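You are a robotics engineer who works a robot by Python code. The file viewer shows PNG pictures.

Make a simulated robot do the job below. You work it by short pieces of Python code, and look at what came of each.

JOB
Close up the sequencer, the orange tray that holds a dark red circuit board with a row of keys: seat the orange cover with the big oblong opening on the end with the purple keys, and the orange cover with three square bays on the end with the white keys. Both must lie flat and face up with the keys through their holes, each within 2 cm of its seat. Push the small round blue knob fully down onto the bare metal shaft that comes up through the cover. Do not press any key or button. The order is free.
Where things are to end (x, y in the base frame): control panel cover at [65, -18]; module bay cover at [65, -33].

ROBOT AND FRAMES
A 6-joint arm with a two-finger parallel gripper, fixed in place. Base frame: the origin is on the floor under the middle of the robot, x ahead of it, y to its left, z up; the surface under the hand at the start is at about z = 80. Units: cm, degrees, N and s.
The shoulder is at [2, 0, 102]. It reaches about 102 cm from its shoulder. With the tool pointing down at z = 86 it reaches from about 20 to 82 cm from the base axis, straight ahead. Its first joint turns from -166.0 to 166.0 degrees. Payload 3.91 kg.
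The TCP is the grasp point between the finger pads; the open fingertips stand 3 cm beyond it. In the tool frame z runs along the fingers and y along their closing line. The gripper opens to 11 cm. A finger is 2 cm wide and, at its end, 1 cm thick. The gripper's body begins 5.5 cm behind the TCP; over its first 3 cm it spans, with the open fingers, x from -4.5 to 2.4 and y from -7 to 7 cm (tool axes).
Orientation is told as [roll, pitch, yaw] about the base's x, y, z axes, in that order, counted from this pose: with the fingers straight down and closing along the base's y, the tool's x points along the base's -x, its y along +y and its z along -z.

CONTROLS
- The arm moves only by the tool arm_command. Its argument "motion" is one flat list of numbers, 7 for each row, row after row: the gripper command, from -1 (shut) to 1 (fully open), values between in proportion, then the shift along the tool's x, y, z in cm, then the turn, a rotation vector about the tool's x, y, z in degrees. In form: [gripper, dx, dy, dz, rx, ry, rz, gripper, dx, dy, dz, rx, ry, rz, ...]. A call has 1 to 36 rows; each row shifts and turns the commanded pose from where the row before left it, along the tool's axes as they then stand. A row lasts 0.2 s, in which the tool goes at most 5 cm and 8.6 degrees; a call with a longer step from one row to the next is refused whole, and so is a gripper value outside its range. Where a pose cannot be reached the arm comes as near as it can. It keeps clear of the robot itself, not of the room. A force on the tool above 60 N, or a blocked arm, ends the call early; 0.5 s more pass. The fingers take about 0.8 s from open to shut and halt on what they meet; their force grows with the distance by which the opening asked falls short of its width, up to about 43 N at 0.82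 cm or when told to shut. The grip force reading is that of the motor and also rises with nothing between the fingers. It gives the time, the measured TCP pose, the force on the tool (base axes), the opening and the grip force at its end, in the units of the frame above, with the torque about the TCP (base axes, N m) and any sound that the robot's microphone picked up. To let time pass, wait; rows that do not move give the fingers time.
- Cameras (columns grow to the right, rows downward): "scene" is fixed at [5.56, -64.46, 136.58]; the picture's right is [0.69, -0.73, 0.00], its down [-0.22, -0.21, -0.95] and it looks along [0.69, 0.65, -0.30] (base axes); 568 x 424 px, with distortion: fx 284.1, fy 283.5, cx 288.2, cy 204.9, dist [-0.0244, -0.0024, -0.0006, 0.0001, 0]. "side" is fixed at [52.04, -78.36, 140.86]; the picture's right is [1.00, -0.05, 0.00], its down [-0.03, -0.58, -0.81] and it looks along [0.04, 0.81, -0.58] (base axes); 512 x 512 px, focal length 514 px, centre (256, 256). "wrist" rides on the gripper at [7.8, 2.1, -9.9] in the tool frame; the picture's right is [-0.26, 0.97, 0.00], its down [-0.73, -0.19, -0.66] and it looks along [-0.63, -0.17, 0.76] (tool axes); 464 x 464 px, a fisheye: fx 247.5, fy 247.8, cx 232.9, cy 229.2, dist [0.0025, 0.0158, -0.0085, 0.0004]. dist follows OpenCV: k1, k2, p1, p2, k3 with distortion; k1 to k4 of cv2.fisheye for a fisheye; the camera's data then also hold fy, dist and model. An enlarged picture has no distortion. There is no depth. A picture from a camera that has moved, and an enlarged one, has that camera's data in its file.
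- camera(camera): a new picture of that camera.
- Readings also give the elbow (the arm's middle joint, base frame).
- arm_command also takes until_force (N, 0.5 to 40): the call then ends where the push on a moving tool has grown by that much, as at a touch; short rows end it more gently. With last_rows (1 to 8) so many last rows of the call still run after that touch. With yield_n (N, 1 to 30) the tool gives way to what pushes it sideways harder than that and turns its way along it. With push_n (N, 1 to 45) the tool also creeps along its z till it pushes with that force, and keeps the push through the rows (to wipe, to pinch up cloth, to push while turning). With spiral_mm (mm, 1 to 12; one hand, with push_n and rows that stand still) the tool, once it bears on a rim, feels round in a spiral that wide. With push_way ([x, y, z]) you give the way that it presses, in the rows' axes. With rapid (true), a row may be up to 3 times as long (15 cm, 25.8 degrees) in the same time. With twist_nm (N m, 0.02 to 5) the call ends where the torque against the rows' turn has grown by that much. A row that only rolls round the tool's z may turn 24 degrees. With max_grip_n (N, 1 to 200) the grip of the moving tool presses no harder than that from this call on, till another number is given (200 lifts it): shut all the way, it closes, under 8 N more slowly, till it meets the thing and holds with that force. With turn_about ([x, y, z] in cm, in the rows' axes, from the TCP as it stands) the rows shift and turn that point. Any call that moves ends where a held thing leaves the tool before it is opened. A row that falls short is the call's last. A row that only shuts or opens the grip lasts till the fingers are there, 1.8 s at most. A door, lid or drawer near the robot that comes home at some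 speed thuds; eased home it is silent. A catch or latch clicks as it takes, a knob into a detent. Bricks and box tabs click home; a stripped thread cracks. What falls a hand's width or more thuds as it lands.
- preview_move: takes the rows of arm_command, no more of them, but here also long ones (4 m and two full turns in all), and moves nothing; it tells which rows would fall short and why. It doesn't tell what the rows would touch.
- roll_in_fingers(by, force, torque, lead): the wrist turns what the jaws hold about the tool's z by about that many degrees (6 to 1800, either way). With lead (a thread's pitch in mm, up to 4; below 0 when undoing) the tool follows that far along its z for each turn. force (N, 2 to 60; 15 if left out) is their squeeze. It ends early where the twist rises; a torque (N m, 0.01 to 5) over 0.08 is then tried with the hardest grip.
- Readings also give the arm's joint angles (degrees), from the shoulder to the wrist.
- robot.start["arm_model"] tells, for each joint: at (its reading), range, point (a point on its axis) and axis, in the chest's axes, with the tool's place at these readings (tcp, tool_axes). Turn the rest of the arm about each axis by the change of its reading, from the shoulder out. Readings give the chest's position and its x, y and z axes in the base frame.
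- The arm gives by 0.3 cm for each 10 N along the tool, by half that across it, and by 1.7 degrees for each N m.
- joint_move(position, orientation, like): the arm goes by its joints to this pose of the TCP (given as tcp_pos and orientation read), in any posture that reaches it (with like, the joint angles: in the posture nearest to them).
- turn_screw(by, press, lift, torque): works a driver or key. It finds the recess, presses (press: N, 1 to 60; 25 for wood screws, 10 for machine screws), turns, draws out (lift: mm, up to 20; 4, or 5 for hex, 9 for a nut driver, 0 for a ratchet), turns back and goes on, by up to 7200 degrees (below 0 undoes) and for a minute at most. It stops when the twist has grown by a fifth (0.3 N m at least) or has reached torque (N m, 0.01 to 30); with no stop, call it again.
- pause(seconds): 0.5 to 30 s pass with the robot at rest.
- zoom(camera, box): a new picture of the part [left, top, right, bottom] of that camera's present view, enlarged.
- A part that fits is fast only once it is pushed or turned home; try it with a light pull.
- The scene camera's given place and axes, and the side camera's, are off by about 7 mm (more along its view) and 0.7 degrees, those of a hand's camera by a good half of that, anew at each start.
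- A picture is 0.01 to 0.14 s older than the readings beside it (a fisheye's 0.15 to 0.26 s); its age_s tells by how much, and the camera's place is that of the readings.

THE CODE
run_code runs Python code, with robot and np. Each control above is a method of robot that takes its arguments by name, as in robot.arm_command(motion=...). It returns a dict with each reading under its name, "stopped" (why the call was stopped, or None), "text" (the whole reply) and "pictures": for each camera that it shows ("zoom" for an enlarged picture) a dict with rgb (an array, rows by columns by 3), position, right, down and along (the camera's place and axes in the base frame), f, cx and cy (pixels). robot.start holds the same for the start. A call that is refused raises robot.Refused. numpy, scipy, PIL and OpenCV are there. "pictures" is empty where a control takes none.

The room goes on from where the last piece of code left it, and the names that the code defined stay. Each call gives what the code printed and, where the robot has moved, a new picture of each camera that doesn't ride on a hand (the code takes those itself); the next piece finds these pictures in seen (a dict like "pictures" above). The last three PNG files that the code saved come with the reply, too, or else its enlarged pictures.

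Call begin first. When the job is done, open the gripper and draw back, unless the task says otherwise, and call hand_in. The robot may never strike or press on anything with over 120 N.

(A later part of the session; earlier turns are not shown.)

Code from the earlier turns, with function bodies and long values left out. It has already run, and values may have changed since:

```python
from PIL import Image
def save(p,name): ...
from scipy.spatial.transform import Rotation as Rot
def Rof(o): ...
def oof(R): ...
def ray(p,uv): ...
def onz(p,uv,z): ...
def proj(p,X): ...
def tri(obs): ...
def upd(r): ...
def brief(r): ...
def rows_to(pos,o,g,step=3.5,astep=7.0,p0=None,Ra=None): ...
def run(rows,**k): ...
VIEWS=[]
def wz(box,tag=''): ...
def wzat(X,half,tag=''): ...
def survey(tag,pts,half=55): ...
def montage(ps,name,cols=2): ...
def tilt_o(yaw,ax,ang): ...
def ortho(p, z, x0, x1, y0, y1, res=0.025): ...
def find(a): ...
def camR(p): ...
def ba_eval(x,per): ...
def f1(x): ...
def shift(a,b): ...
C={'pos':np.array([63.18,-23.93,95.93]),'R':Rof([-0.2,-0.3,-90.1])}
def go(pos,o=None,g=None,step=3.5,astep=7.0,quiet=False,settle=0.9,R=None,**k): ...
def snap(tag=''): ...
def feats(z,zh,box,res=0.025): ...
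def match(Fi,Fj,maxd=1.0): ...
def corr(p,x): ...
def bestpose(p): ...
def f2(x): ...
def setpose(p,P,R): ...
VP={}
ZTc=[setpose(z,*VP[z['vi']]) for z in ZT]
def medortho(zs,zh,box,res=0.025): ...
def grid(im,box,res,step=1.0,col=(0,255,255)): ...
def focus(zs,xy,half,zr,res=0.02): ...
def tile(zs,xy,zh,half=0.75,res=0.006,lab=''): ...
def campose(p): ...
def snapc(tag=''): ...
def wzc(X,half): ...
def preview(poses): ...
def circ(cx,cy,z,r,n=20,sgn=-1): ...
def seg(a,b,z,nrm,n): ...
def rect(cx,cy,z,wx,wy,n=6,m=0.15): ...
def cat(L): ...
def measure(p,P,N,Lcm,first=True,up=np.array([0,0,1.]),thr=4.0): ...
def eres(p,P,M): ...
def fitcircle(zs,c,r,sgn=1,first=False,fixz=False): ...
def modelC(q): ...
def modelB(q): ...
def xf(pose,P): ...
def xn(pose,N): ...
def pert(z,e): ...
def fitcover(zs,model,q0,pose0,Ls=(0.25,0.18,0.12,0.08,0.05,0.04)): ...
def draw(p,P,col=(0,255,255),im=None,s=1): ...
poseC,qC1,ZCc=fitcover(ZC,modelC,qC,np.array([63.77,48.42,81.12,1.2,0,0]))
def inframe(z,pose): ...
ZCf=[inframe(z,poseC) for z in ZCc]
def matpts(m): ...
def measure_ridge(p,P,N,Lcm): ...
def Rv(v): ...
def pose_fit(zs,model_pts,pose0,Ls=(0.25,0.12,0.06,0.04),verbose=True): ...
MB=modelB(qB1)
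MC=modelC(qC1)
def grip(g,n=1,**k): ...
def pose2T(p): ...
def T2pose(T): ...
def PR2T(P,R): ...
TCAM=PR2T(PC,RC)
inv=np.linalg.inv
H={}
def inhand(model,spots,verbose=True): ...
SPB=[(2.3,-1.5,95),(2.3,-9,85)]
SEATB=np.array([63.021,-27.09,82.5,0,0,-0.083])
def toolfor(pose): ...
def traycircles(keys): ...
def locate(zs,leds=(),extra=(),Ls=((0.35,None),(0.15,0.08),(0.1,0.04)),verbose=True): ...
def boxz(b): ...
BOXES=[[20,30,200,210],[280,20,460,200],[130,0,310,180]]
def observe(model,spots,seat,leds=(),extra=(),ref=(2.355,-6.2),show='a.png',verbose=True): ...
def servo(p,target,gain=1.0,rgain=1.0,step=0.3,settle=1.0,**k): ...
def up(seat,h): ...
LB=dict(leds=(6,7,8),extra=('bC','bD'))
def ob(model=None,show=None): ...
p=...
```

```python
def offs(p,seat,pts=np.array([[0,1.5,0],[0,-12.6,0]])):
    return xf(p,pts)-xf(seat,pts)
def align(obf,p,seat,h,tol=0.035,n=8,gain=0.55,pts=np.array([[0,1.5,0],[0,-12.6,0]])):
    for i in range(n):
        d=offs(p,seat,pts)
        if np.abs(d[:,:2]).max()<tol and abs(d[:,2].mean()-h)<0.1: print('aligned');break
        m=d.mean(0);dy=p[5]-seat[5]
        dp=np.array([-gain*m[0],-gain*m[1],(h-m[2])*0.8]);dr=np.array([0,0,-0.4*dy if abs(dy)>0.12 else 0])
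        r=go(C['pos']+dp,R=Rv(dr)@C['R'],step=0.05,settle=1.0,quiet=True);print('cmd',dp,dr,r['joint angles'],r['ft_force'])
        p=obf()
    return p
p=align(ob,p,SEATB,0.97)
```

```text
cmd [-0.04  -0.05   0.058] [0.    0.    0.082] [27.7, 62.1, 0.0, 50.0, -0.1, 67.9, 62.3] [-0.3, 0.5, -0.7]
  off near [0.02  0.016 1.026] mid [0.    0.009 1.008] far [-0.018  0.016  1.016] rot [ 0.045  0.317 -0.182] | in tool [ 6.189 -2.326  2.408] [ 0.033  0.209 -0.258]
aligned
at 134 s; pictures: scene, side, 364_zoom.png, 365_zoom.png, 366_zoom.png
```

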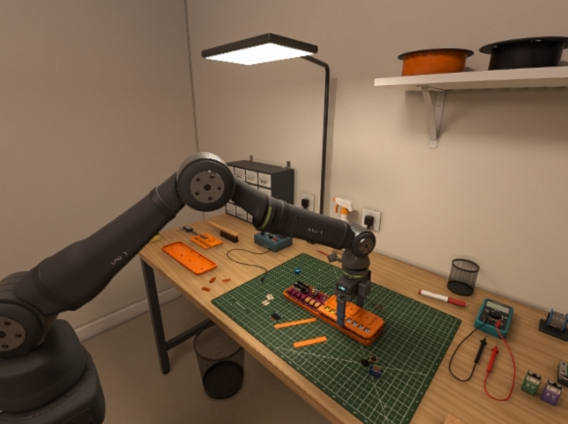

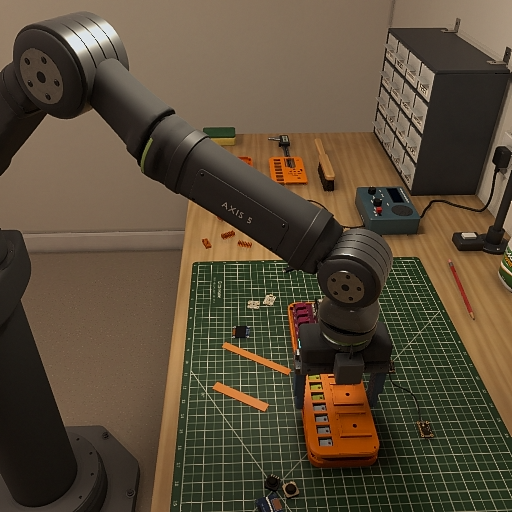

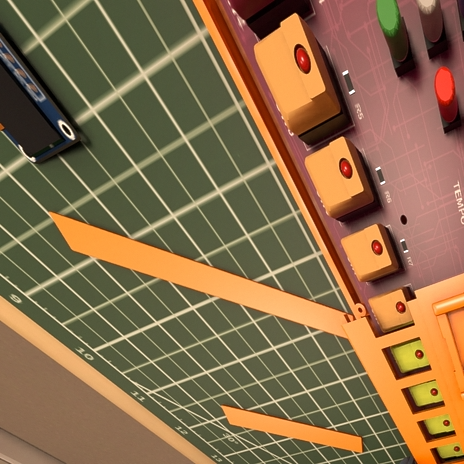

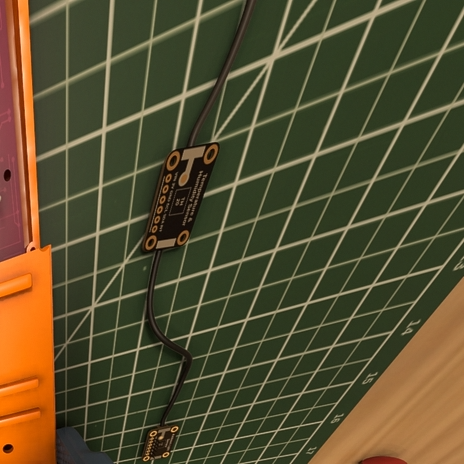

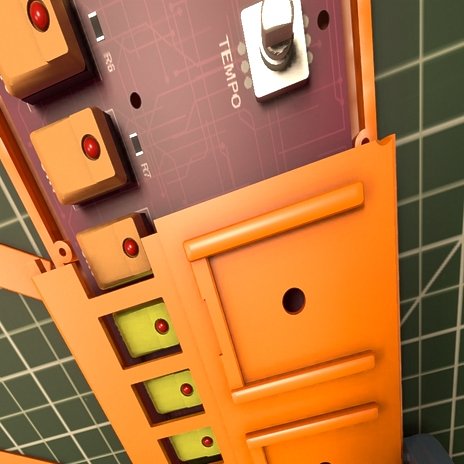

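```python
def descend(obf,p,seat,hend,dz=0.15,tol=0.055,uf=2.0,pts=np.array([[0,1.5,0],[0,-12.6,0]]),n=10):
    for i in range(n):
        d=offs(p,seat,pts);h=d[:,2].mean()
        if np.abs(d[:,:2]).max()>tol: print('off line');break
        if h<hend+0.04: print('at height');break
        r=go(C['pos']+[0,0,-min(dz,h-hend)],step=0.05,settle=0.8,quiet=True,until_force=uf);print(r['joint angles'],r['ft_force'],r['wrist_torque'])
        p=obf()
        if r['stopped'] or np.linalg.norm(r['ft_force'])>2.2: print('force');break
    return p
p=descend(ob,p,SEATB,0.45)
w,zz,_=H['last'];montage([w]+zz[:2],'a.png',3)
```

```text
[27.7, 62.3, 0.0, 50.0, -0.1, 67.9, 62.3] [0.2, -0.7, -1.2] [0.0, 0.03, 0.01]
  off near [0.016 0.011 0.805] mid [-0.005  0.003  0.779] far [-0.024  0.011  0.794] rot [ 0.056  0.482 -0.191] | in tool [ 6.189 -2.322  2.411] [ 0.037  0.305 -0.286]
[27.7, 62.4, 0.0, 49.9, -0.1, 67.9, 62.3] [-0.7, -0.2, -0.3] [0.01, -0.04, 0.0]
  off near [0.015 0.003 0.724] mid [-0.002 -0.003  0.698] far [-0.018  0.003  0.71 ] rot [ 0.065  0.462 -0.153] | in tool [ 6.19  -2.324  2.408] [ 0.039  0.218 -0.262]
[27.6, 62.3, 0.0, 50.5, -0.3, 67.0, 62.4] [0.0, 0.0, 0.3] [0.01, 0.01, -0.06]
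  off near [0.008 0.005 0.508] mid [-0.008 -0.001  0.533] far [-0.022  0.005  0.569] rot [-0.295  0.16  -0.147] | in tool [ 6.19  -2.325  2.409] [ 0.036  0.212 -0.26 ]
[27.6, 62.4, 0.0, 50.4, -0.3, 67.1, 62.4] [1.1, -0.1, -1.4] [0.0, 0.04, -0.02]
  off near [0.003 0.002 0.423] mid [-0.012 -0.004  0.445] far [-0.025  0.002  0.484] rot [-0.29   0.216 -0.135] | in tool [ 6.19  -2.325  2.408] [ 0.032  0.211 -0.259]
at height
at 142 s; pictures: scene, side, a.png
```

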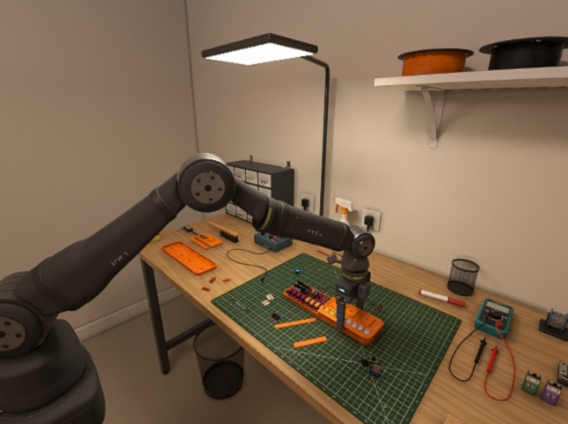

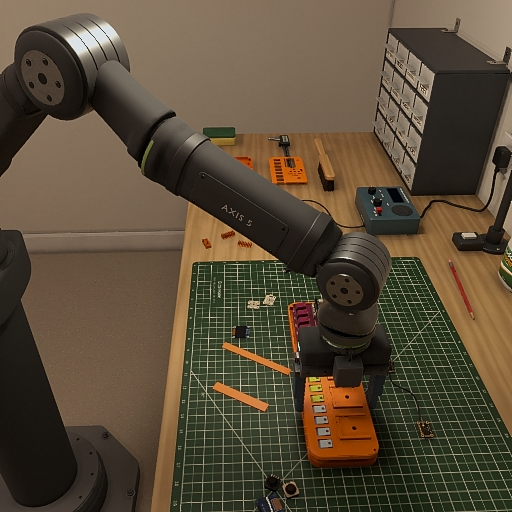

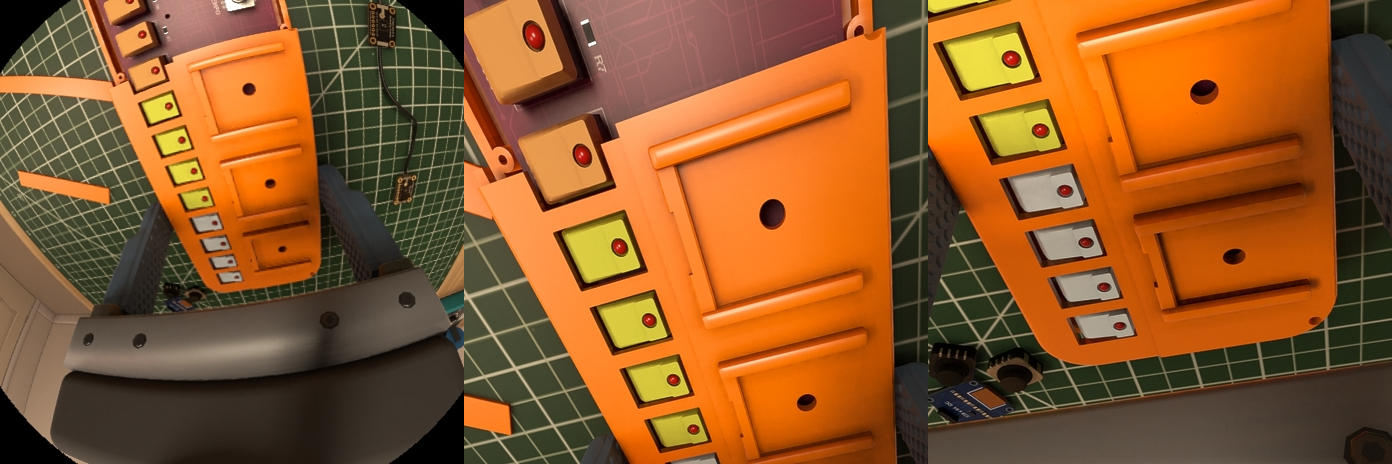

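```python
LB=dict(leds=(6,7,8,9,10,11,12,13,14),extra=())
p=descend(ob,p,SEATB,-0.2,dz=0.12,n=6)
w,zz,_=H['last'];montage([w]+zz[:2],'a.png',3)
```

```text
[27.8, 62.4, 0.0, 50.6, 0.1, 66.8, 62.0] [0.6, -0.3, -0.3] [-0.01, 0.0, 0.02]
  off near [ 0.002 -0.     0.341] mid [-0.011 -0.005  0.36 ] far [-0.023 -0.     0.4  ] rot [-0.279  0.268 -0.118] | in tool [ 6.19  -2.325  2.409] [ 0.028  0.214 -0.254]
[27.7, 62.7, 0.0, 50.4, -0.2, 66.9, 62.3] [-0.4, 0.2, -0.3] [-0.01, 0.02, -0.02]
  off near [ 0.022 -0.004  0.158] mid [ 0.009 -0.009  0.162] far [-0.004 -0.003  0.179] rot [-0.101  0.172 -0.126] | in tool [ 6.194 -2.325  2.397] [ 0.07   0.219 -0.26 ]
[27.7, 62.8, 0.0, 50.3, -0.2, 66.9, 62.2] [-0.6, 0.7, -0.6] [0.02, 0.01, 0.0]
  off near [ 0.016 -0.009  0.039] mid [ 0.006 -0.013  0.045] far [-0.004 -0.009  0.067] rot [-0.131  0.197 -0.096] | in tool [ 6.19  -2.326  2.417] [-0.012  0.197 -0.242]
STOPPED time: 149.0
tcp_pos: [65.39, -33.25, 84.89]
orientation: [-0.1, -0.1, -89.8]
ft_force: [-0.2, 0.5, 0.2]
wrist_torque: [0.08, -0.07, 0.03]
width: 8.98
grip_force: 12.8
joint angles: [27.7, 62.8, 0.0, 50.3, -0.1, 66.9, 62.2]
elbow: [33.86, -16.83, 123.86]
joints allow a turn about the tool's z of: [110.0, -230.0]
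chest position: [-0.05, -0.1, 102.05]
chest axes: [[1.0, 0.0, 0.0], [0.0, 1.0, 0.0], [0.0, 0.0, 1.0]]
stopped in row 3: the force on the tool changed by as much as was asked; the commanded pose now lies on the row's line, as far along as the tool got
t 149.8 pos [65.39, -33.24, 84.89] o [-0.1, -0.1, -89.8] F [0.1, 0.2, 1.0] T [0.07, -0.02, -0.02] w 8.98 gf 13.1 stop stopped in row 3: the force on the tool changed by as much as was asked; the commanded pose now lies on the row's line, as far along as the tool got
[27.7, 62.8, 0.0, 50.3, -0.1, 66.9, 62.2] [0.1, 0.2, 1.0] [0.07, -0.02, -0.02]
  off near [ 0.027 -0.006  0.027] mid [ 0.02  -0.008  0.027] far [ 0.013 -0.006  0.037] rot [-0.046  0.136 -0.066] | in tool [ 6.187 -2.328  2.419] [ 0.011  0.168 -0.221]
force
at 150 s; pictures: scene, side, a.png
```

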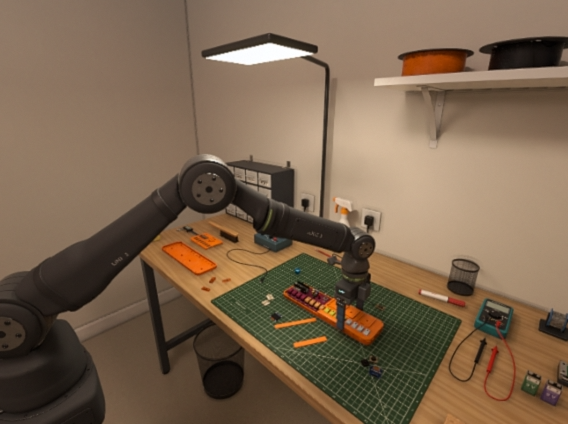

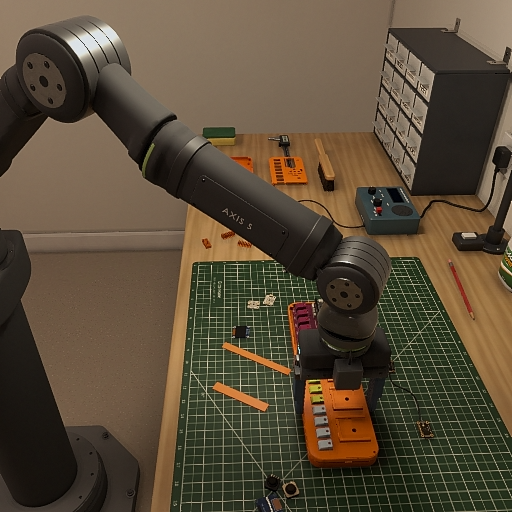

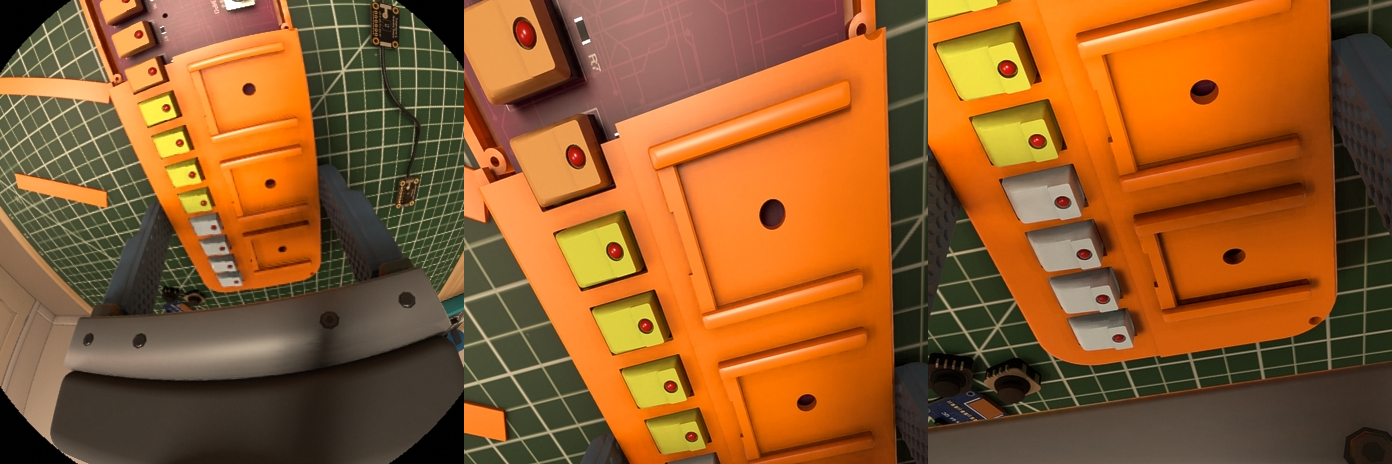

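```python
grip(0.85,n=2)
r=upd(robot.pause(seconds=0.5));brief(r)
go(C['pos']+[0,0,2],step=0.5,settle=0)
go([65.3,-33,91],[0,0,-90],g=1.0)
def check_cover(model,seat,spots,leds,extra=(),show='a.png'):
    w=snapc();zs=[wzc(xf(seat,np.array([[x_,y_,0]]))[0],h_) for x_,y_,h_ in spots]
    zz=zs+[boxz(b) for b in BOXES[:2]]
    P,R=locate(zz,leds,extra);VP[len(VIEWS)-1]=(P,R);zz=[setpose(z,P,R) for z in zz];w=setpose(w,P,R)
    p=pose_fit(zz[:len(spots)],model,seat,Ls=(0.1,0.06,0.04))
    print('  off',offs(p,seat),p[3:]-seat[3:])
    montage([w]+[draw(z,xf(p,model[0])) for z in zz[:len(spots)]],show,3)
    return p,zz
pB,zz=check_cover(MB,SEATB,[(2.3,-1.5,70),(2.3,-9,60)],range(7,17))
```

```text
t 150.8 pos [65.39, -33.24, 84.89] o [-0.1, -0.1, -89.8] F [0.2, -0.8, 0.2] T [-0.03, -0.02, -0.01] w 10.21 gf 0.0 stop None
t 151.3 pos [65.39, -33.25, 84.89] o [-0.1, -0.1, -89.8] F [-0.8, 0.1, -0.5] T [0.03, 0.01, -0.01] w 10.21 gf 0.1 stop None
t 152.5 pos [65.38, -33.16, 86.93] o [-0.1, -0.1, -89.8] F [0.1, 0.7, -0.6] T [0.02, -0.02, -0.02] w 10.21 gf 0.1 stop None
t 154.4 pos [65.09, -32.97, 91.04] o [-0.1, -0.1, -89.8] F [0.6, 0.1, -0.6] T [-0.01, 0.0, 0.02] w 10.96 gf 0.0 stop None
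  cam corr [-0.01  -0.007  0.021  0.051 -0.115 -0.084] mat n 496 med 0.0080 tray n 329 med 0.0045
  cover [ 63.048 -27.091  82.506  -0.011  -0.304  -0.123] med 0.0048 p90 0.0264 n 290
  off [[ 0.028 -0.001  0.006]
 [ 0.018 -0.001  0.008]] [-0.011 -0.304 -0.04 ]
at 154 s; pictures: scene, side, a.png
```

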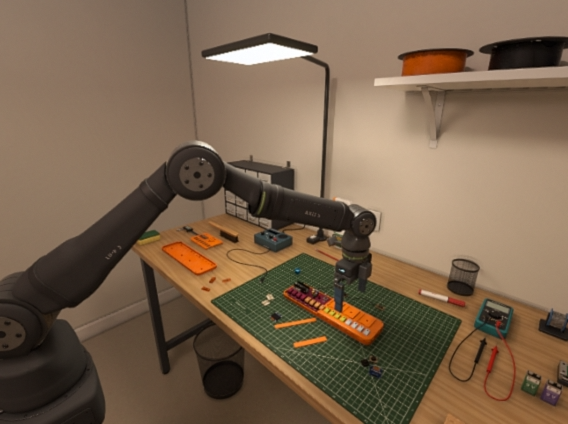

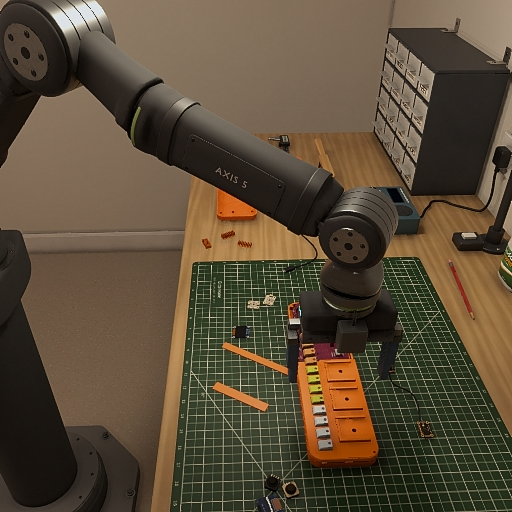

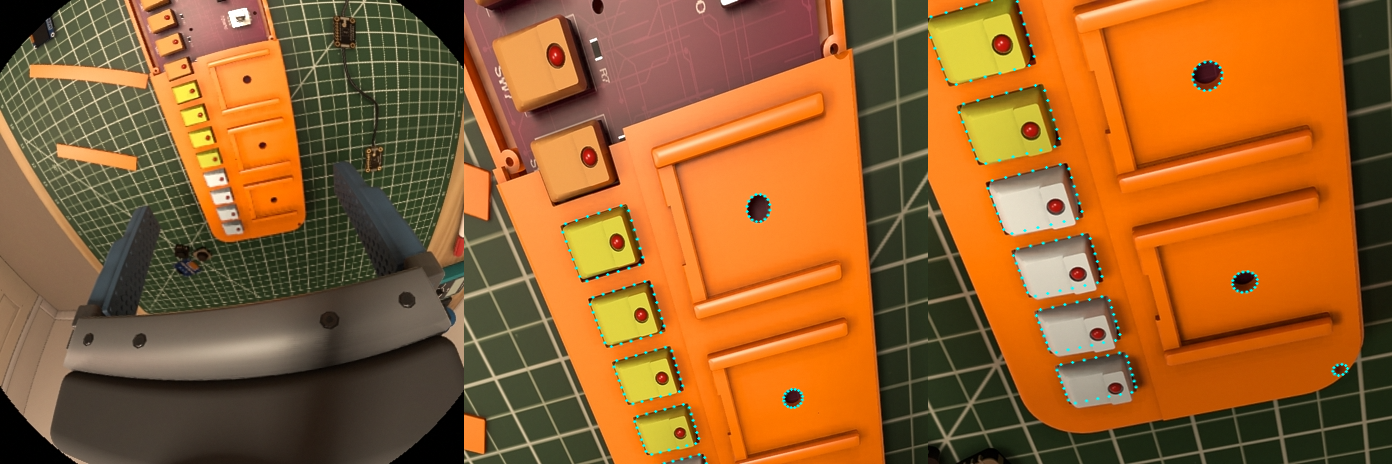

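```python
RgC=Rv(poseC[3:])@Rof([0,0,90]);PgC=xf(poseC,np.array([[2.355,-6.6,2.33]]))[0]
print(PgC,oof(RgC))
go([65,0,95],[0,0,0],settle=0)
go([66,38,93],[0,0,90],settle=0)
go(PgC-RgC[:,2]*5,R=RgC,g=0.9)
w=snapc();zs=[wzc(xf(poseC,np.array([[2.3,y_,0]]))[0],h_) for y_,h_ in ((-9,75),(-3,65))]
pc=pose_fit(zs,MC,poseC)
box=(55,82,32,54)
im=grid(ortho(w,80.1,*box,0.04)[0],box,0.04)
montage([draw(w,xf(pc,MC[0]))]+[draw(z,xf(pc,MC[0])) for z in zs],'a.png',3);Image.fromarray(im).save('b.png')
```

```text
[66.124 41.698 83.357] [-0.122 -1.529 89.953]
t 157.5 pos [65.08, -0.03, 95.15] o [-0.1, -0.1, -0.1] F [0.3, 0.3, -0.1] T [-0.01, 0.03, 0.0] w 10.96 gf 0.0 stop None
t 160.4 pos [66.15, 38.02, 93.15] o [-0.1, 0.3, 90.0] F [0.3, 0.8, 0.9] T [0.01, 0.02, 0.01] w 10.96 gf 0.2 stop None
t 162.2 pos [66.14, 41.47, 88.65] o [-0.3, -1.4, 90.1] F [-0.6, 0.2, 0.4] T [-0.01, 0.03, 0.02] w 10.7 gf 0.1 stop None
  cover [63.761 48.397 81.119  1.496 -0.139 -0.002] med 0.0021 p90 0.0070 n 465
at 162 s; pictures: scene, side, a.png, b.png
```

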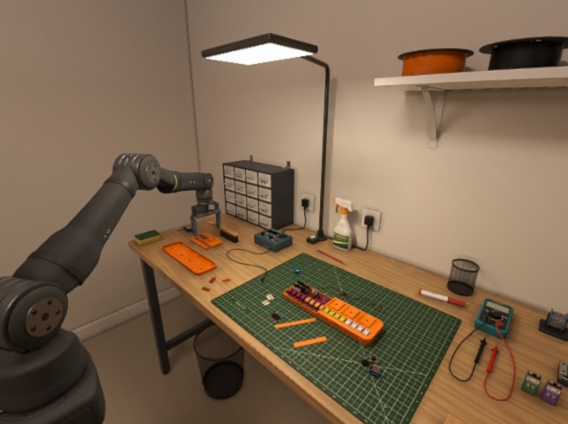

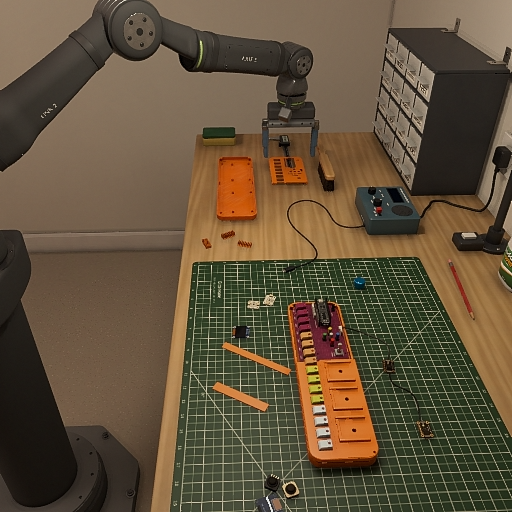

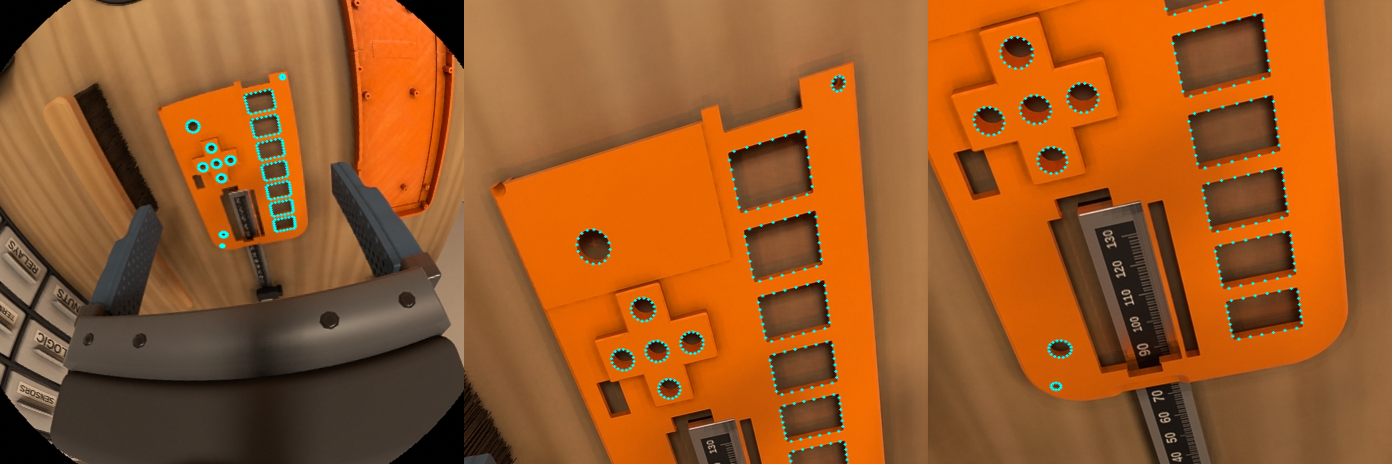

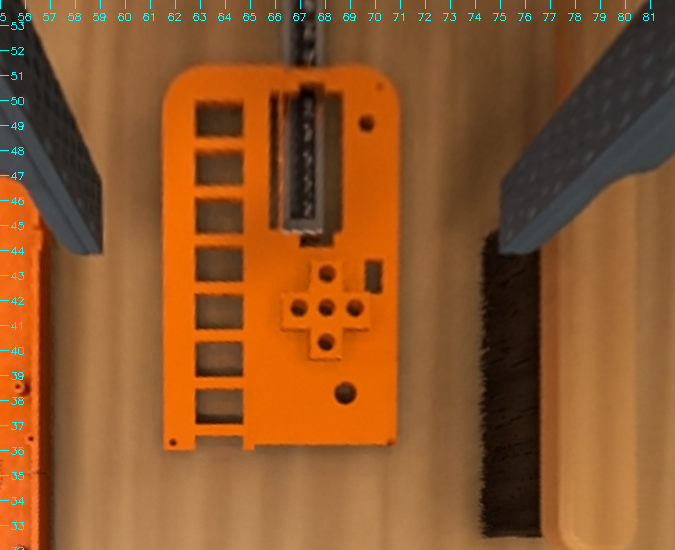

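```python
H['yaw']=90;H['cc']=inv(PR2T(*VP[len(VIEWS)-1]))@pose2T(pc)
SPC=[(2.3,-9,95),(2.3,-3,80)]
def look_static(model,pose,spots):
    w=snapc();zs=[wzc(xf(pose,np.array([[x_,y_,0]]))[0],h_) for x_,y_,h_ in spots]
    p=pose_fit(zs,model,pose);Tc=PR2T(*VP[len(VIEWS)-1]);H['cc']=inv(Tc)@pose2T(p)
    ct=TCAM@H['cc'];tc=inv(ct)
    print('  TCP in cover frame',tc[:3,3],'rot',Rot.from_matrix(Rof([0,0,H['yaw']])@ct[:3,:3]).as_rotvec(degrees=True))
    return p,tc,w,zs
go(PgC-RgC[:,2]*0.7,R=RgC,step=0.5,until_force=4)
pc,tc,w,zs=look_static(MC,poseC,SPC)
d=Rv(pc[3:])@(np.array([2.355,-6.6,2.33])-tc[:3,3]);print(d)
go(C['pos']+d,step=0.1,until_force=3)
pc,tc,w,zs=look_static(MC,poseC,SPC)
montage([draw(w,xf(pc,MC[0]))]+[draw(z,xf(pc,MC[0])) for z in zs],'a.png',3)
```

```text
t 165.7 pos [66.27, 41.7, 84.16] o [-0.3, -1.4, 90.1] F [-0.5, -0.2, 0.4] T [-0.02, -0.01, -0.02] w 10.7 gf 0.0 stop None
  cover [63.776 48.352 81.109  1.537 -0.081 -0.025] med 0.0036 p90 0.0118 n 487
  TCP in cover frame [ 2.467 -6.619  3.238] rot [ 0.083  0.222 -0.002]
[-0.111  0.044 -0.907]
t 168.9 pos [66.08, 41.65, 83.42] o [-0.3, -1.4, 90.1] F [0.6, -0.3, 0.1] T [-0.01, 0.02, 0.01] w 10.43 gf 0.0 stop None
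  cover [63.693 48.316 81.082  1.438 -0.07   0.014] med 0.0035 p90 0.0110 n 482
  TCP in cover frame [ 2.396 -6.614  2.371] rot [ 0.02   0.22  -0.023]
at 169 s; pictures: scene, side, a.png
```

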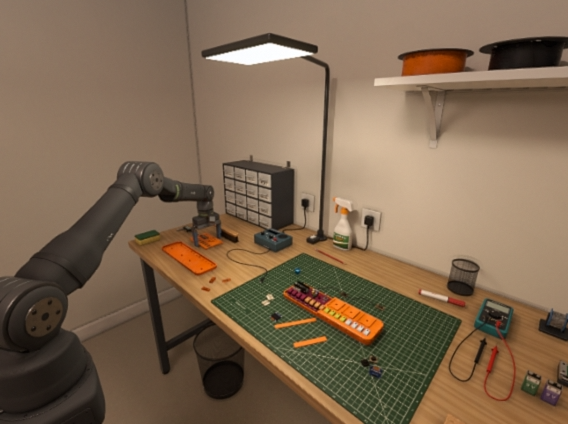

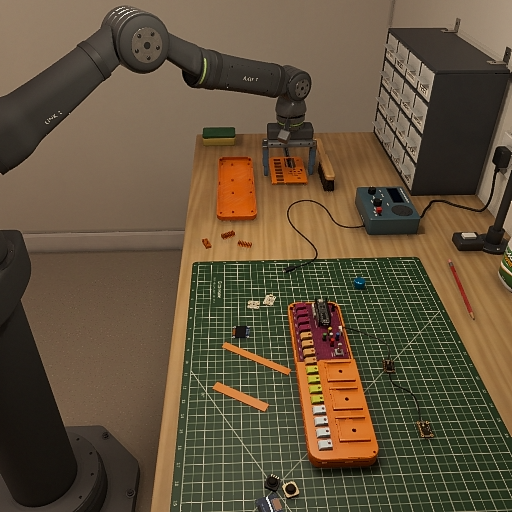

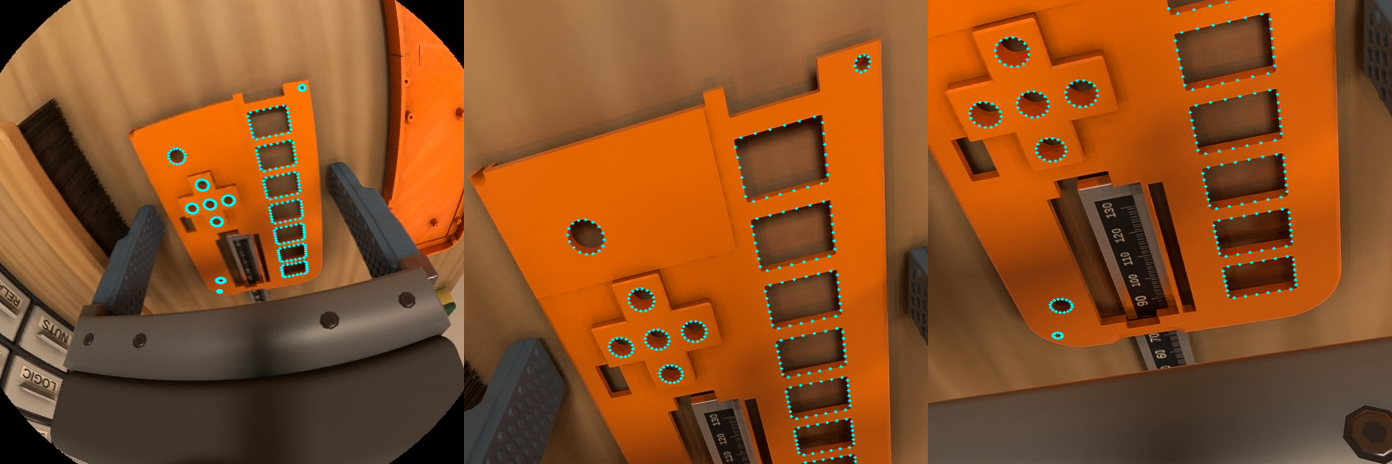

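```python
grip(0.75)
grip(-1,max_grip_n=16)
r=upd(robot.pause(seconds=0.8));brief(r)
inhand(MC,SPC)
go(C['pos']+[0,0,1.5],step=0.3)
w,zs,p=inhand(MC,SPC)
go(C['pos']+[0,0,7],step=1.5)
w,zs,p=inhand(MC,SPC)
montage([draw(w,xf(p,MC[0]))]+[draw(z,xf(p,MC[0])) for z in zs],'a.png',3)
```

```text
t 169.7 pos [66.08, 41.66, 83.42] o [-0.3, -1.4, 90.1] F [-0.3, -0.8, -0.5] T [-0.01, 0.02, -0.05] w 9.82 gf 0.0 stop None
t 170.7 pos [66.08, 41.65, 83.43] o [-0.3, -1.4, 90.1] F [-0.2, -1.0, -1.3] T [0.0, -0.01, 0.01] w 8.99 gf 13.4 stop None
t 171.5 pos [66.08, 41.65, 83.43] o [-0.3, -1.4, 90.1] F [-0.1, -0.2, -0.9] T [-0.01, 0.03, -0.01] w 8.99 gf 13.0 stop None
  cover [63.746 48.319 81.079  1.432 -0.097  0.08 ] med 0.0030 p90 0.0104 n 479
  in tool [-6.616  2.349  2.369] [0.023 0.194 0.043]
t 173.9 pos [66.17, 41.62, 84.74] o [-0.3, -1.4, 90.1] F [-0.1, 0.9, -0.5] T [0.01, -0.02, 0.0] w 8.99 gf 12.9 stop None
  cover [63.747 48.281 82.537  1.371 -0.124  0.028] med 0.0025 p90 0.0100 n 479
  in tool [-6.612  2.353  2.365] [-0.006  0.208  0.056]
t 176.1 pos [66.2, 41.74, 91.77] o [-0.3, -1.4, 90.1] F [-0.4, 0.1, 0.0] T [0.0, 0.0, 0.01] w 8.99 gf 13.2 stop None
  cover [63.784 48.406 89.527  1.404 -0.037  0.042] med 0.0038 p90 0.0101 n 470
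  in tool [-6.605  2.356  2.36 ] [-0.038  0.235  0.067]
at 176 s; pictures: scene, side, a.png
```

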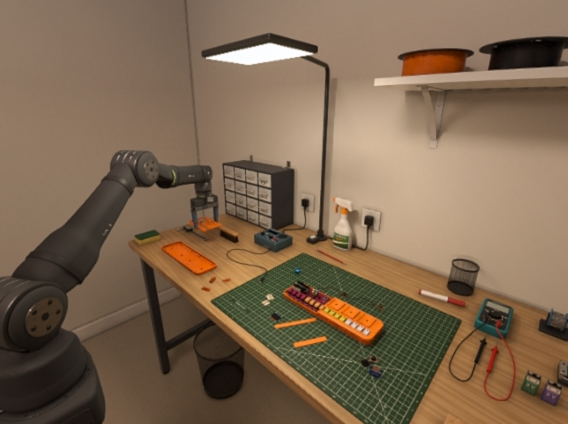

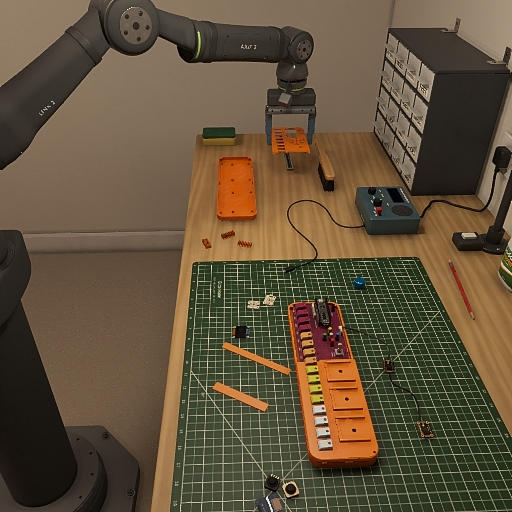

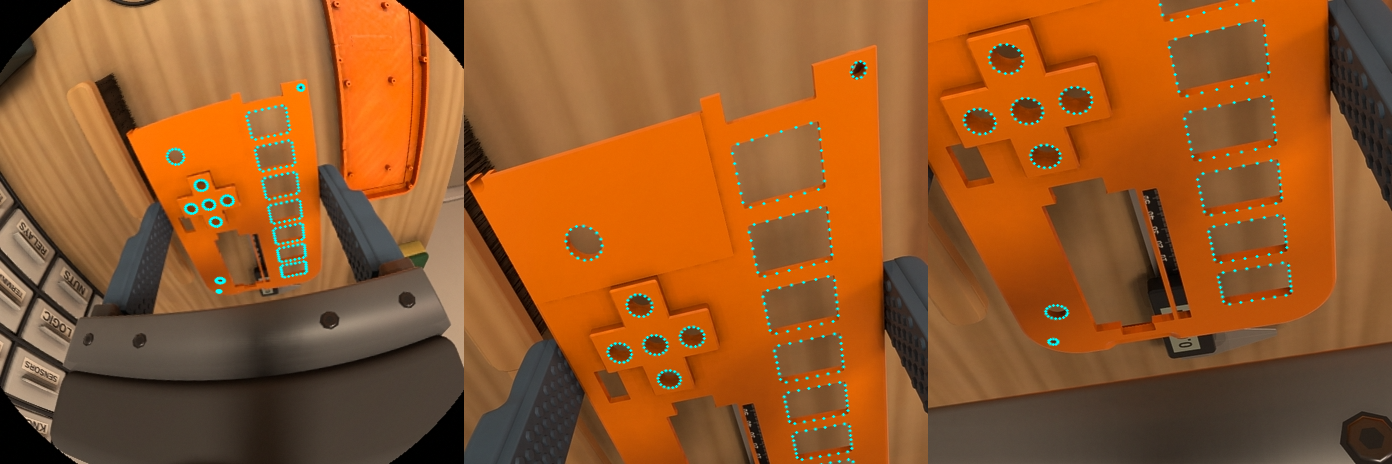

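```python
SEATC=np.array([63.044,-12.692,82.52,0,0,-0.083])
Pt,Rt=toolfor(up(SEATC,3.5));print(Pt,oof(Rt))
go([Pt[0],Pt[1],92],R=Rt,step=2.5,settle=0)
go(Pt,R=Rt,step=1)
LC=dict(leds=(8,9,10),extra=())
def oc(show=None,verbose=False):
    return observe(MC,SPC,SEATC,**LC,ref=(4.03,-7.19),show=show,verbose=verbose)
p=oc('a.png',True)
```

```text
[ 65.373 -19.305  88.385] [-0.235 -0.039 89.85 ]
t 181.5 pos [65.43, -19.41, 92.11] o [-0.1, -0.2, 89.9] F [-0.9, -0.4, -0.9] T [0.01, 0.03, -0.01] w 8.99 gf 12.5 stop None
t 183.5 pos [65.39, -19.36, 88.55] o [-0.2, -0.2, 89.9] F [0.3, 0.2, 0.0] T [0.03, 0.03, -0.03] w 8.99 gf 12.8 stop None
  cam corr [ 0.056 -0.003  0.085  0.028 -0.006  0.002] mat n 490 med 0.0067 tray n 80 med 0.0030
  off near [ 0.04  -0.031  3.718] mid [ 0.05  -0.025  3.689] far [ 0.056 -0.031  3.667] rot [ 0.245 -0.018  0.08 ] | in tool [-6.609  2.354  2.365] [-0.025  0.198  0.055]
at 183 s; pictures: scene, side, a.png
```

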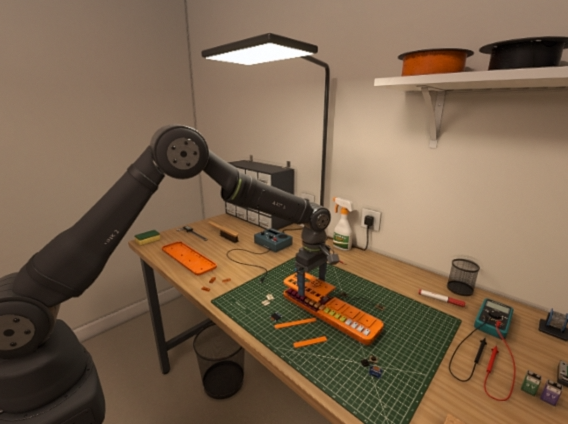

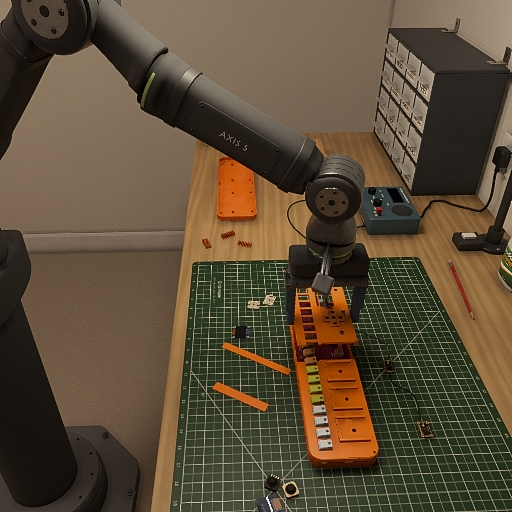

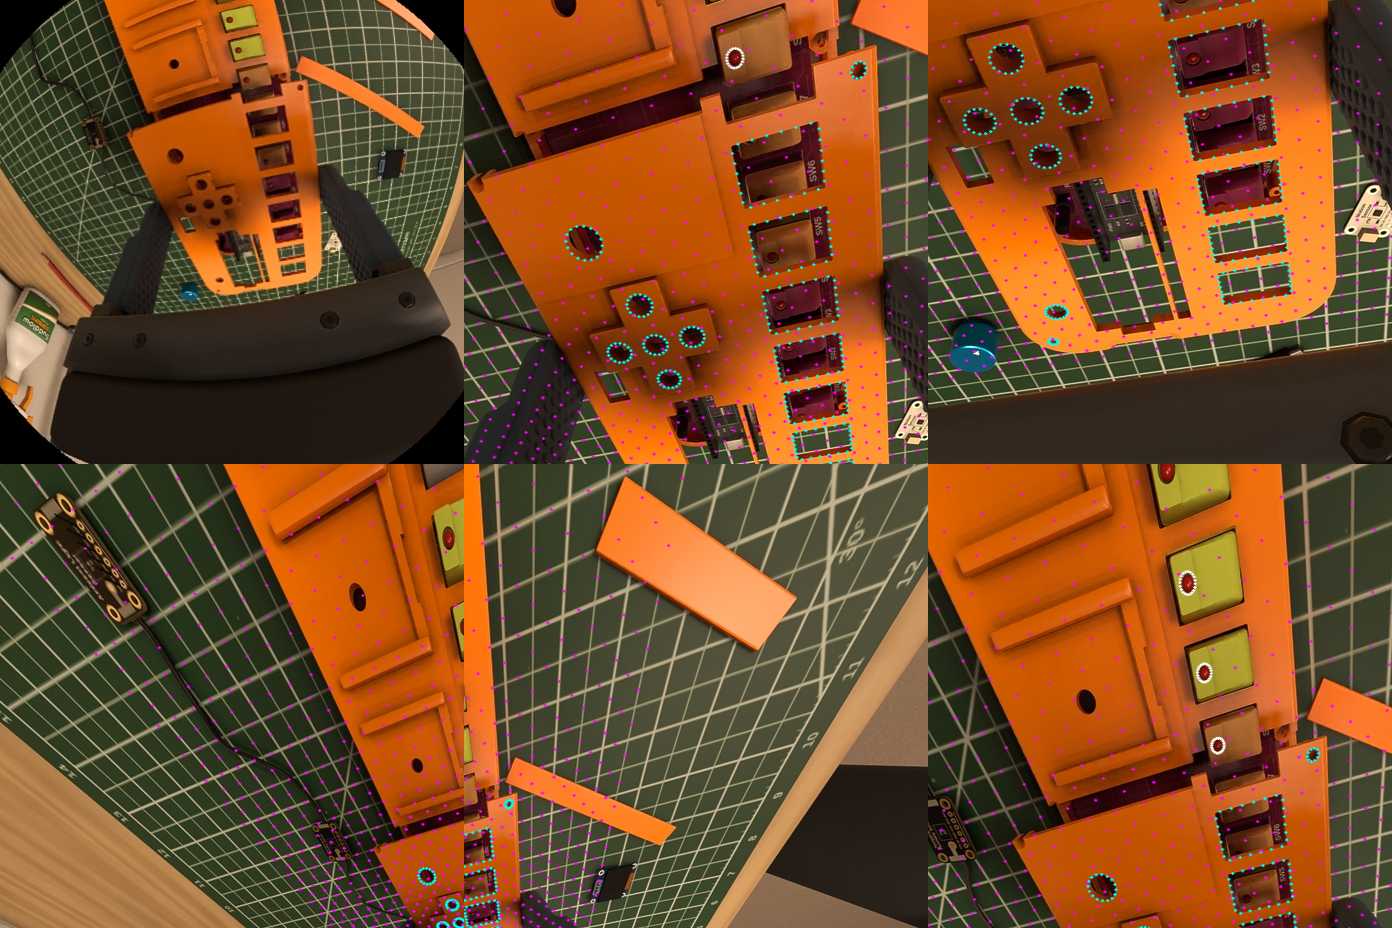

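```python
for xy in [(67.45,-14),(65.65,-14),(67.45,-12),(65.2,-13)]:
    zb,use,s=focus(ZTc,xy,0.2,np.arange(82.2,84.4,0.05));print(xy,zb,len(use),s)
zh=focus(ZTc,(67.45,-14),0.2,np.arange(83.1,84.4,0.05))[0];print(zh)
box=(64.5,69.5,-17.8,-10.8)
a=grid(medortho(ZTc,zh,box,0.0125),box,0.0125,0.5)
ZCs=[]
T=pose2T(SEATC)
for z in ZCf: ZCs.append(setpose(z,T[:3,:3]@z['position']+T[:3,3],T[:3,:3]@camR(z)))
b=grid(medortho(ZCs,82.52,box,0.0125),box,0.0125,0.5)
c=grid(medortho(ZTc,82.85,box,0.0125),box,0.0125,0.5)
montage([a,b,c],'b.png',3)
PTC=np.array([[2,1.2,0],[2,-12.2,0]])
go(C['pos']+[-0.03,0.02,-1.4],step=0.3);p=oc()
p=align(oc,p,SEATC,2.1,pts=PTC,tol=0.03)
```

```text
(67.45, -14) 83.69999999999992 9 0.394753
(65.65, -14) 82.84999999999997 9 0.32933873
(67.45, -12) 82.2 7 0.3887976
(65.2, -13) 82.54999999999998 8 0.11543835
83.69999999999996
t 185.6 pos [65.36, -19.28, 87.15] o [-0.2, -0.2, 89.9] F [0.4, -0.8, -0.8] T [0.01, 0.03, -0.01] w 8.99 gf 13.2 stop None
  off near [ 0.049 -0.033  2.296] mid [ 0.059 -0.027  2.265] far [ 0.066 -0.033  2.241] rot [ 0.261 -0.022  0.077] | in tool [-6.612  2.353  2.366] [-0.006  0.2    0.051]
cmd [-0.031  0.017 -0.137] [0 0 0] [17.0, 54.2, 0.0, 63.9, 0.4, 61.8, -107.2] [0.3, -0.1, -1.1]
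  off near [-0.018  0.041  2.185] mid [-0.007  0.047  2.152] far [-0.     0.041  2.129] rot [ 0.265 -0.013  0.087] | in tool [-6.612  2.353  2.366] [-0.002  0.209  0.059]
cmd [ 0.005 -0.024 -0.048] [0 0 0] [17.0, 54.2, 0.0, 63.9, 0.4, 61.8, -107.2] [-0.4, 0.5, -0.5]
  off near [-0.018  0.041  2.184] mid [-0.008  0.047  2.152] far [-0.001  0.041  2.128] rot [ 0.265 -0.015  0.084] | in tool [-6.612  2.353  2.366] [-0.002  0.206  0.057]
cmd [ 0.006 -0.024 -0.047] [0 0 0] [17.0, 54.3, 0.0, 63.9, 0.4, 61.6, -107.2] [-0.1, -0.1, -0.6]
  off near [-0.019  0.039  2.074] mid [-0.009  0.045  2.042] far [-0.002  0.039  2.018] rot [ 0.264 -0.014  0.081] | in tool [-6.612  2.353  2.365] [-0.001  0.209  0.054]
cmd [ 0.006 -0.023  0.041] [0 0 0] [17.0, 54.4, 0.0, 63.7, 0.4, 61.7, -107.2] [-0.3, -0.9, -0.7]
  off near [ 0.048 -0.032  2.061] mid [ 0.058 -0.026  2.03 ] far [ 0.064 -0.032  2.007] rot [ 0.258 -0.02   0.08 ] | in tool [-6.611  2.354  2.366] [-0.009  0.201  0.054]
cmd [-0.03   0.016  0.051] [0 0 0] [17.1, 54.2, 0.0, 64.0, 0.4, 61.7, -107.3] [-0.5, 0.5, -1.0]
  off near [-0.096 -0.028  2.135] mid [-0.082 -0.021  2.098] far [-0.074 -0.028  2.076] rot [0.286 0.018 0.105] | in tool [-6.613  2.354  2.366] [0.018 0.239 0.077]
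cmd [ 0.047  0.014 -0.006] [0 0 0] [17.0, 54.3, 0.0, 63.7, 0.4, 61.8, -107.2] [-0.4, 0.4, -1.4]
  off near [ 0.046 -0.031  2.125] mid [ 0.056 -0.026  2.094] far [ 0.063 -0.031  2.071] rot [ 0.26  -0.018  0.083] | in tool [-6.611  2.354  2.366] [-0.006  0.205  0.055]
cmd [-0.03   0.016 -0.001] [0 0 0] [17.0, 54.3, 0.0, 63.7, 0.4, 61.8, -107.2] [0.6, 0.3, -0.2]
  off near [ 0.046 -0.033  2.124] mid [ 0.056 -0.028  2.093] far [ 0.062 -0.033  2.07 ] rot [ 0.257 -0.02   0.078] | in tool [-6.611  2.353  2.365] [-0.008  0.2    0.05 ]
cmd [-0.029  0.017 -0.   ] [0 0 0] [17.0, 54.2, 0.0, 63.9, 0.4, 61.7, -107.2] [0.7, 0.0, 0.1]
  off near [-0.024  0.04   2.112] mid [-0.013  0.046  2.079] far [-0.006  0.041  2.056] rot [ 0.268 -0.009  0.084] | in tool [-6.612  2.353  2.366] [0.001 0.214 0.056]
at 198 s; pictures: scene, side, b.png
```

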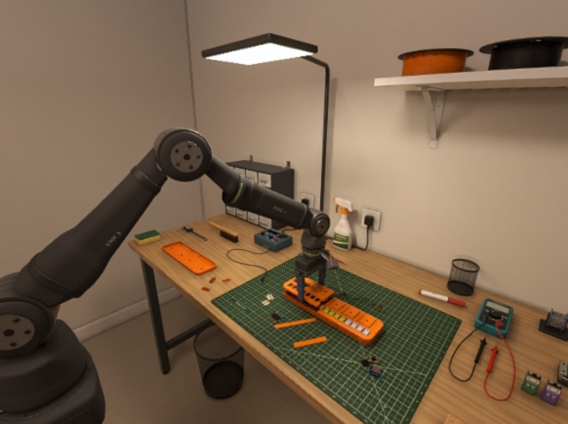

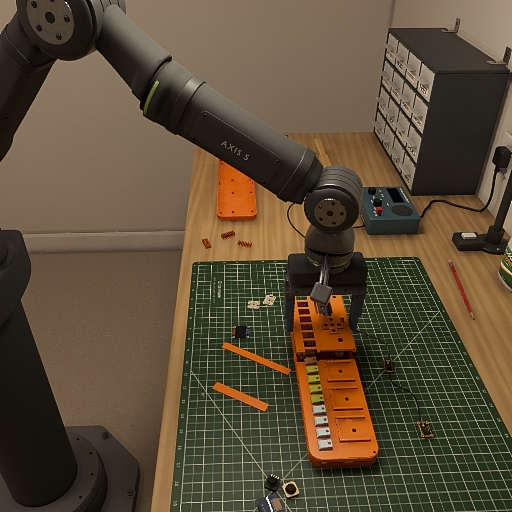

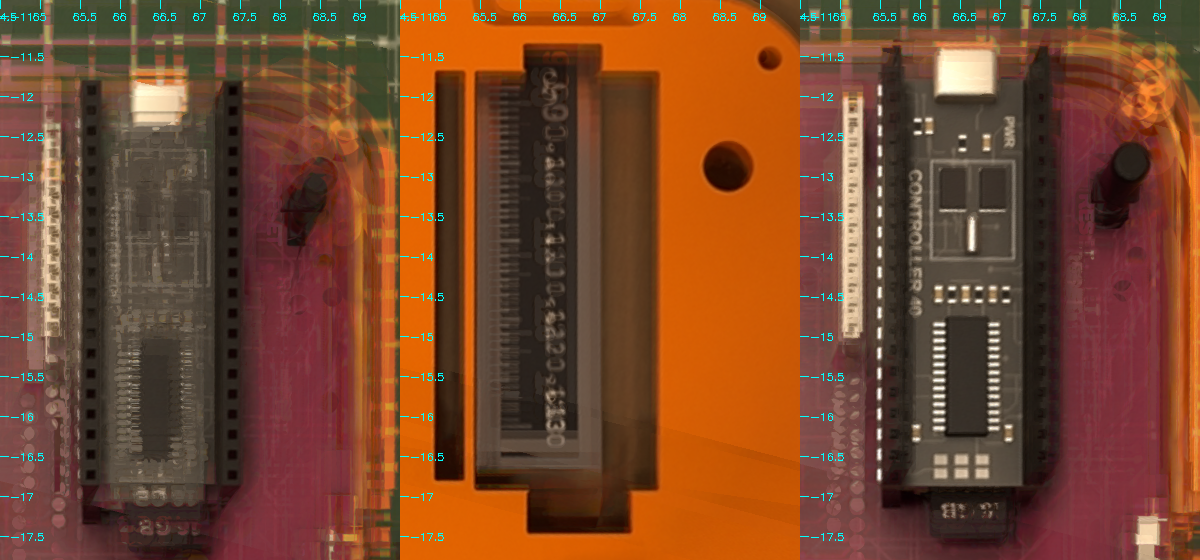

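```python
r=go(C['pos']+[0,0.0,0],R=Rv([-0.55,0,0])@C['R'],settle=1.0);print(r['joint angles'],C['pos']);p=oc()
r=go(C['pos']+[0,0.0,-0.1],settle=1.0);print(r['joint angles'],C['pos']);p=oc()
```

```text
t 199.3 pos [65.4, -19.27, 87.02] o [-0.2, 0.4, 90.0] F [0.4, -0.5, -0.5] T [0.03, 0.02, -0.02] w 8.99 gf 12.8 stop None
[16.8, 54.1, 0.0, 64.2, -0.4, 61.4, -106.7] [ 65.286 -19.277  86.838]
  off near [-0.074 -0.021  2.05 ] mid [-0.062 -0.015  2.103] far [-0.055 -0.021  2.142] rot [-0.439  0.03   0.092] | in tool [-6.612  2.352  2.366] [0.008 0.225 0.064]
t 200.8 pos [65.43, -19.26, 86.84] o [-0.2, 0.4, 90.0] F [0.0, 0.2, -0.2] T [0.02, -0.02, -0.02] w 8.99 gf 13.0 stop None
[16.8, 54.2, 0.0, 64.2, -0.4, 61.3, -106.7] [ 65.286 -19.277  86.738]
  off near [-0.075 -0.023  1.938] mid [-0.063 -0.016  1.992] far [-0.055 -0.022  2.031] rot [-0.44   0.028  0.096] | in tool [-6.612  2.353  2.366] [0.007 0.226 0.066]
at 201 s; pictures: scene, side, 577_zoom.png, 578_zoom.png, 579_zoom.png
```

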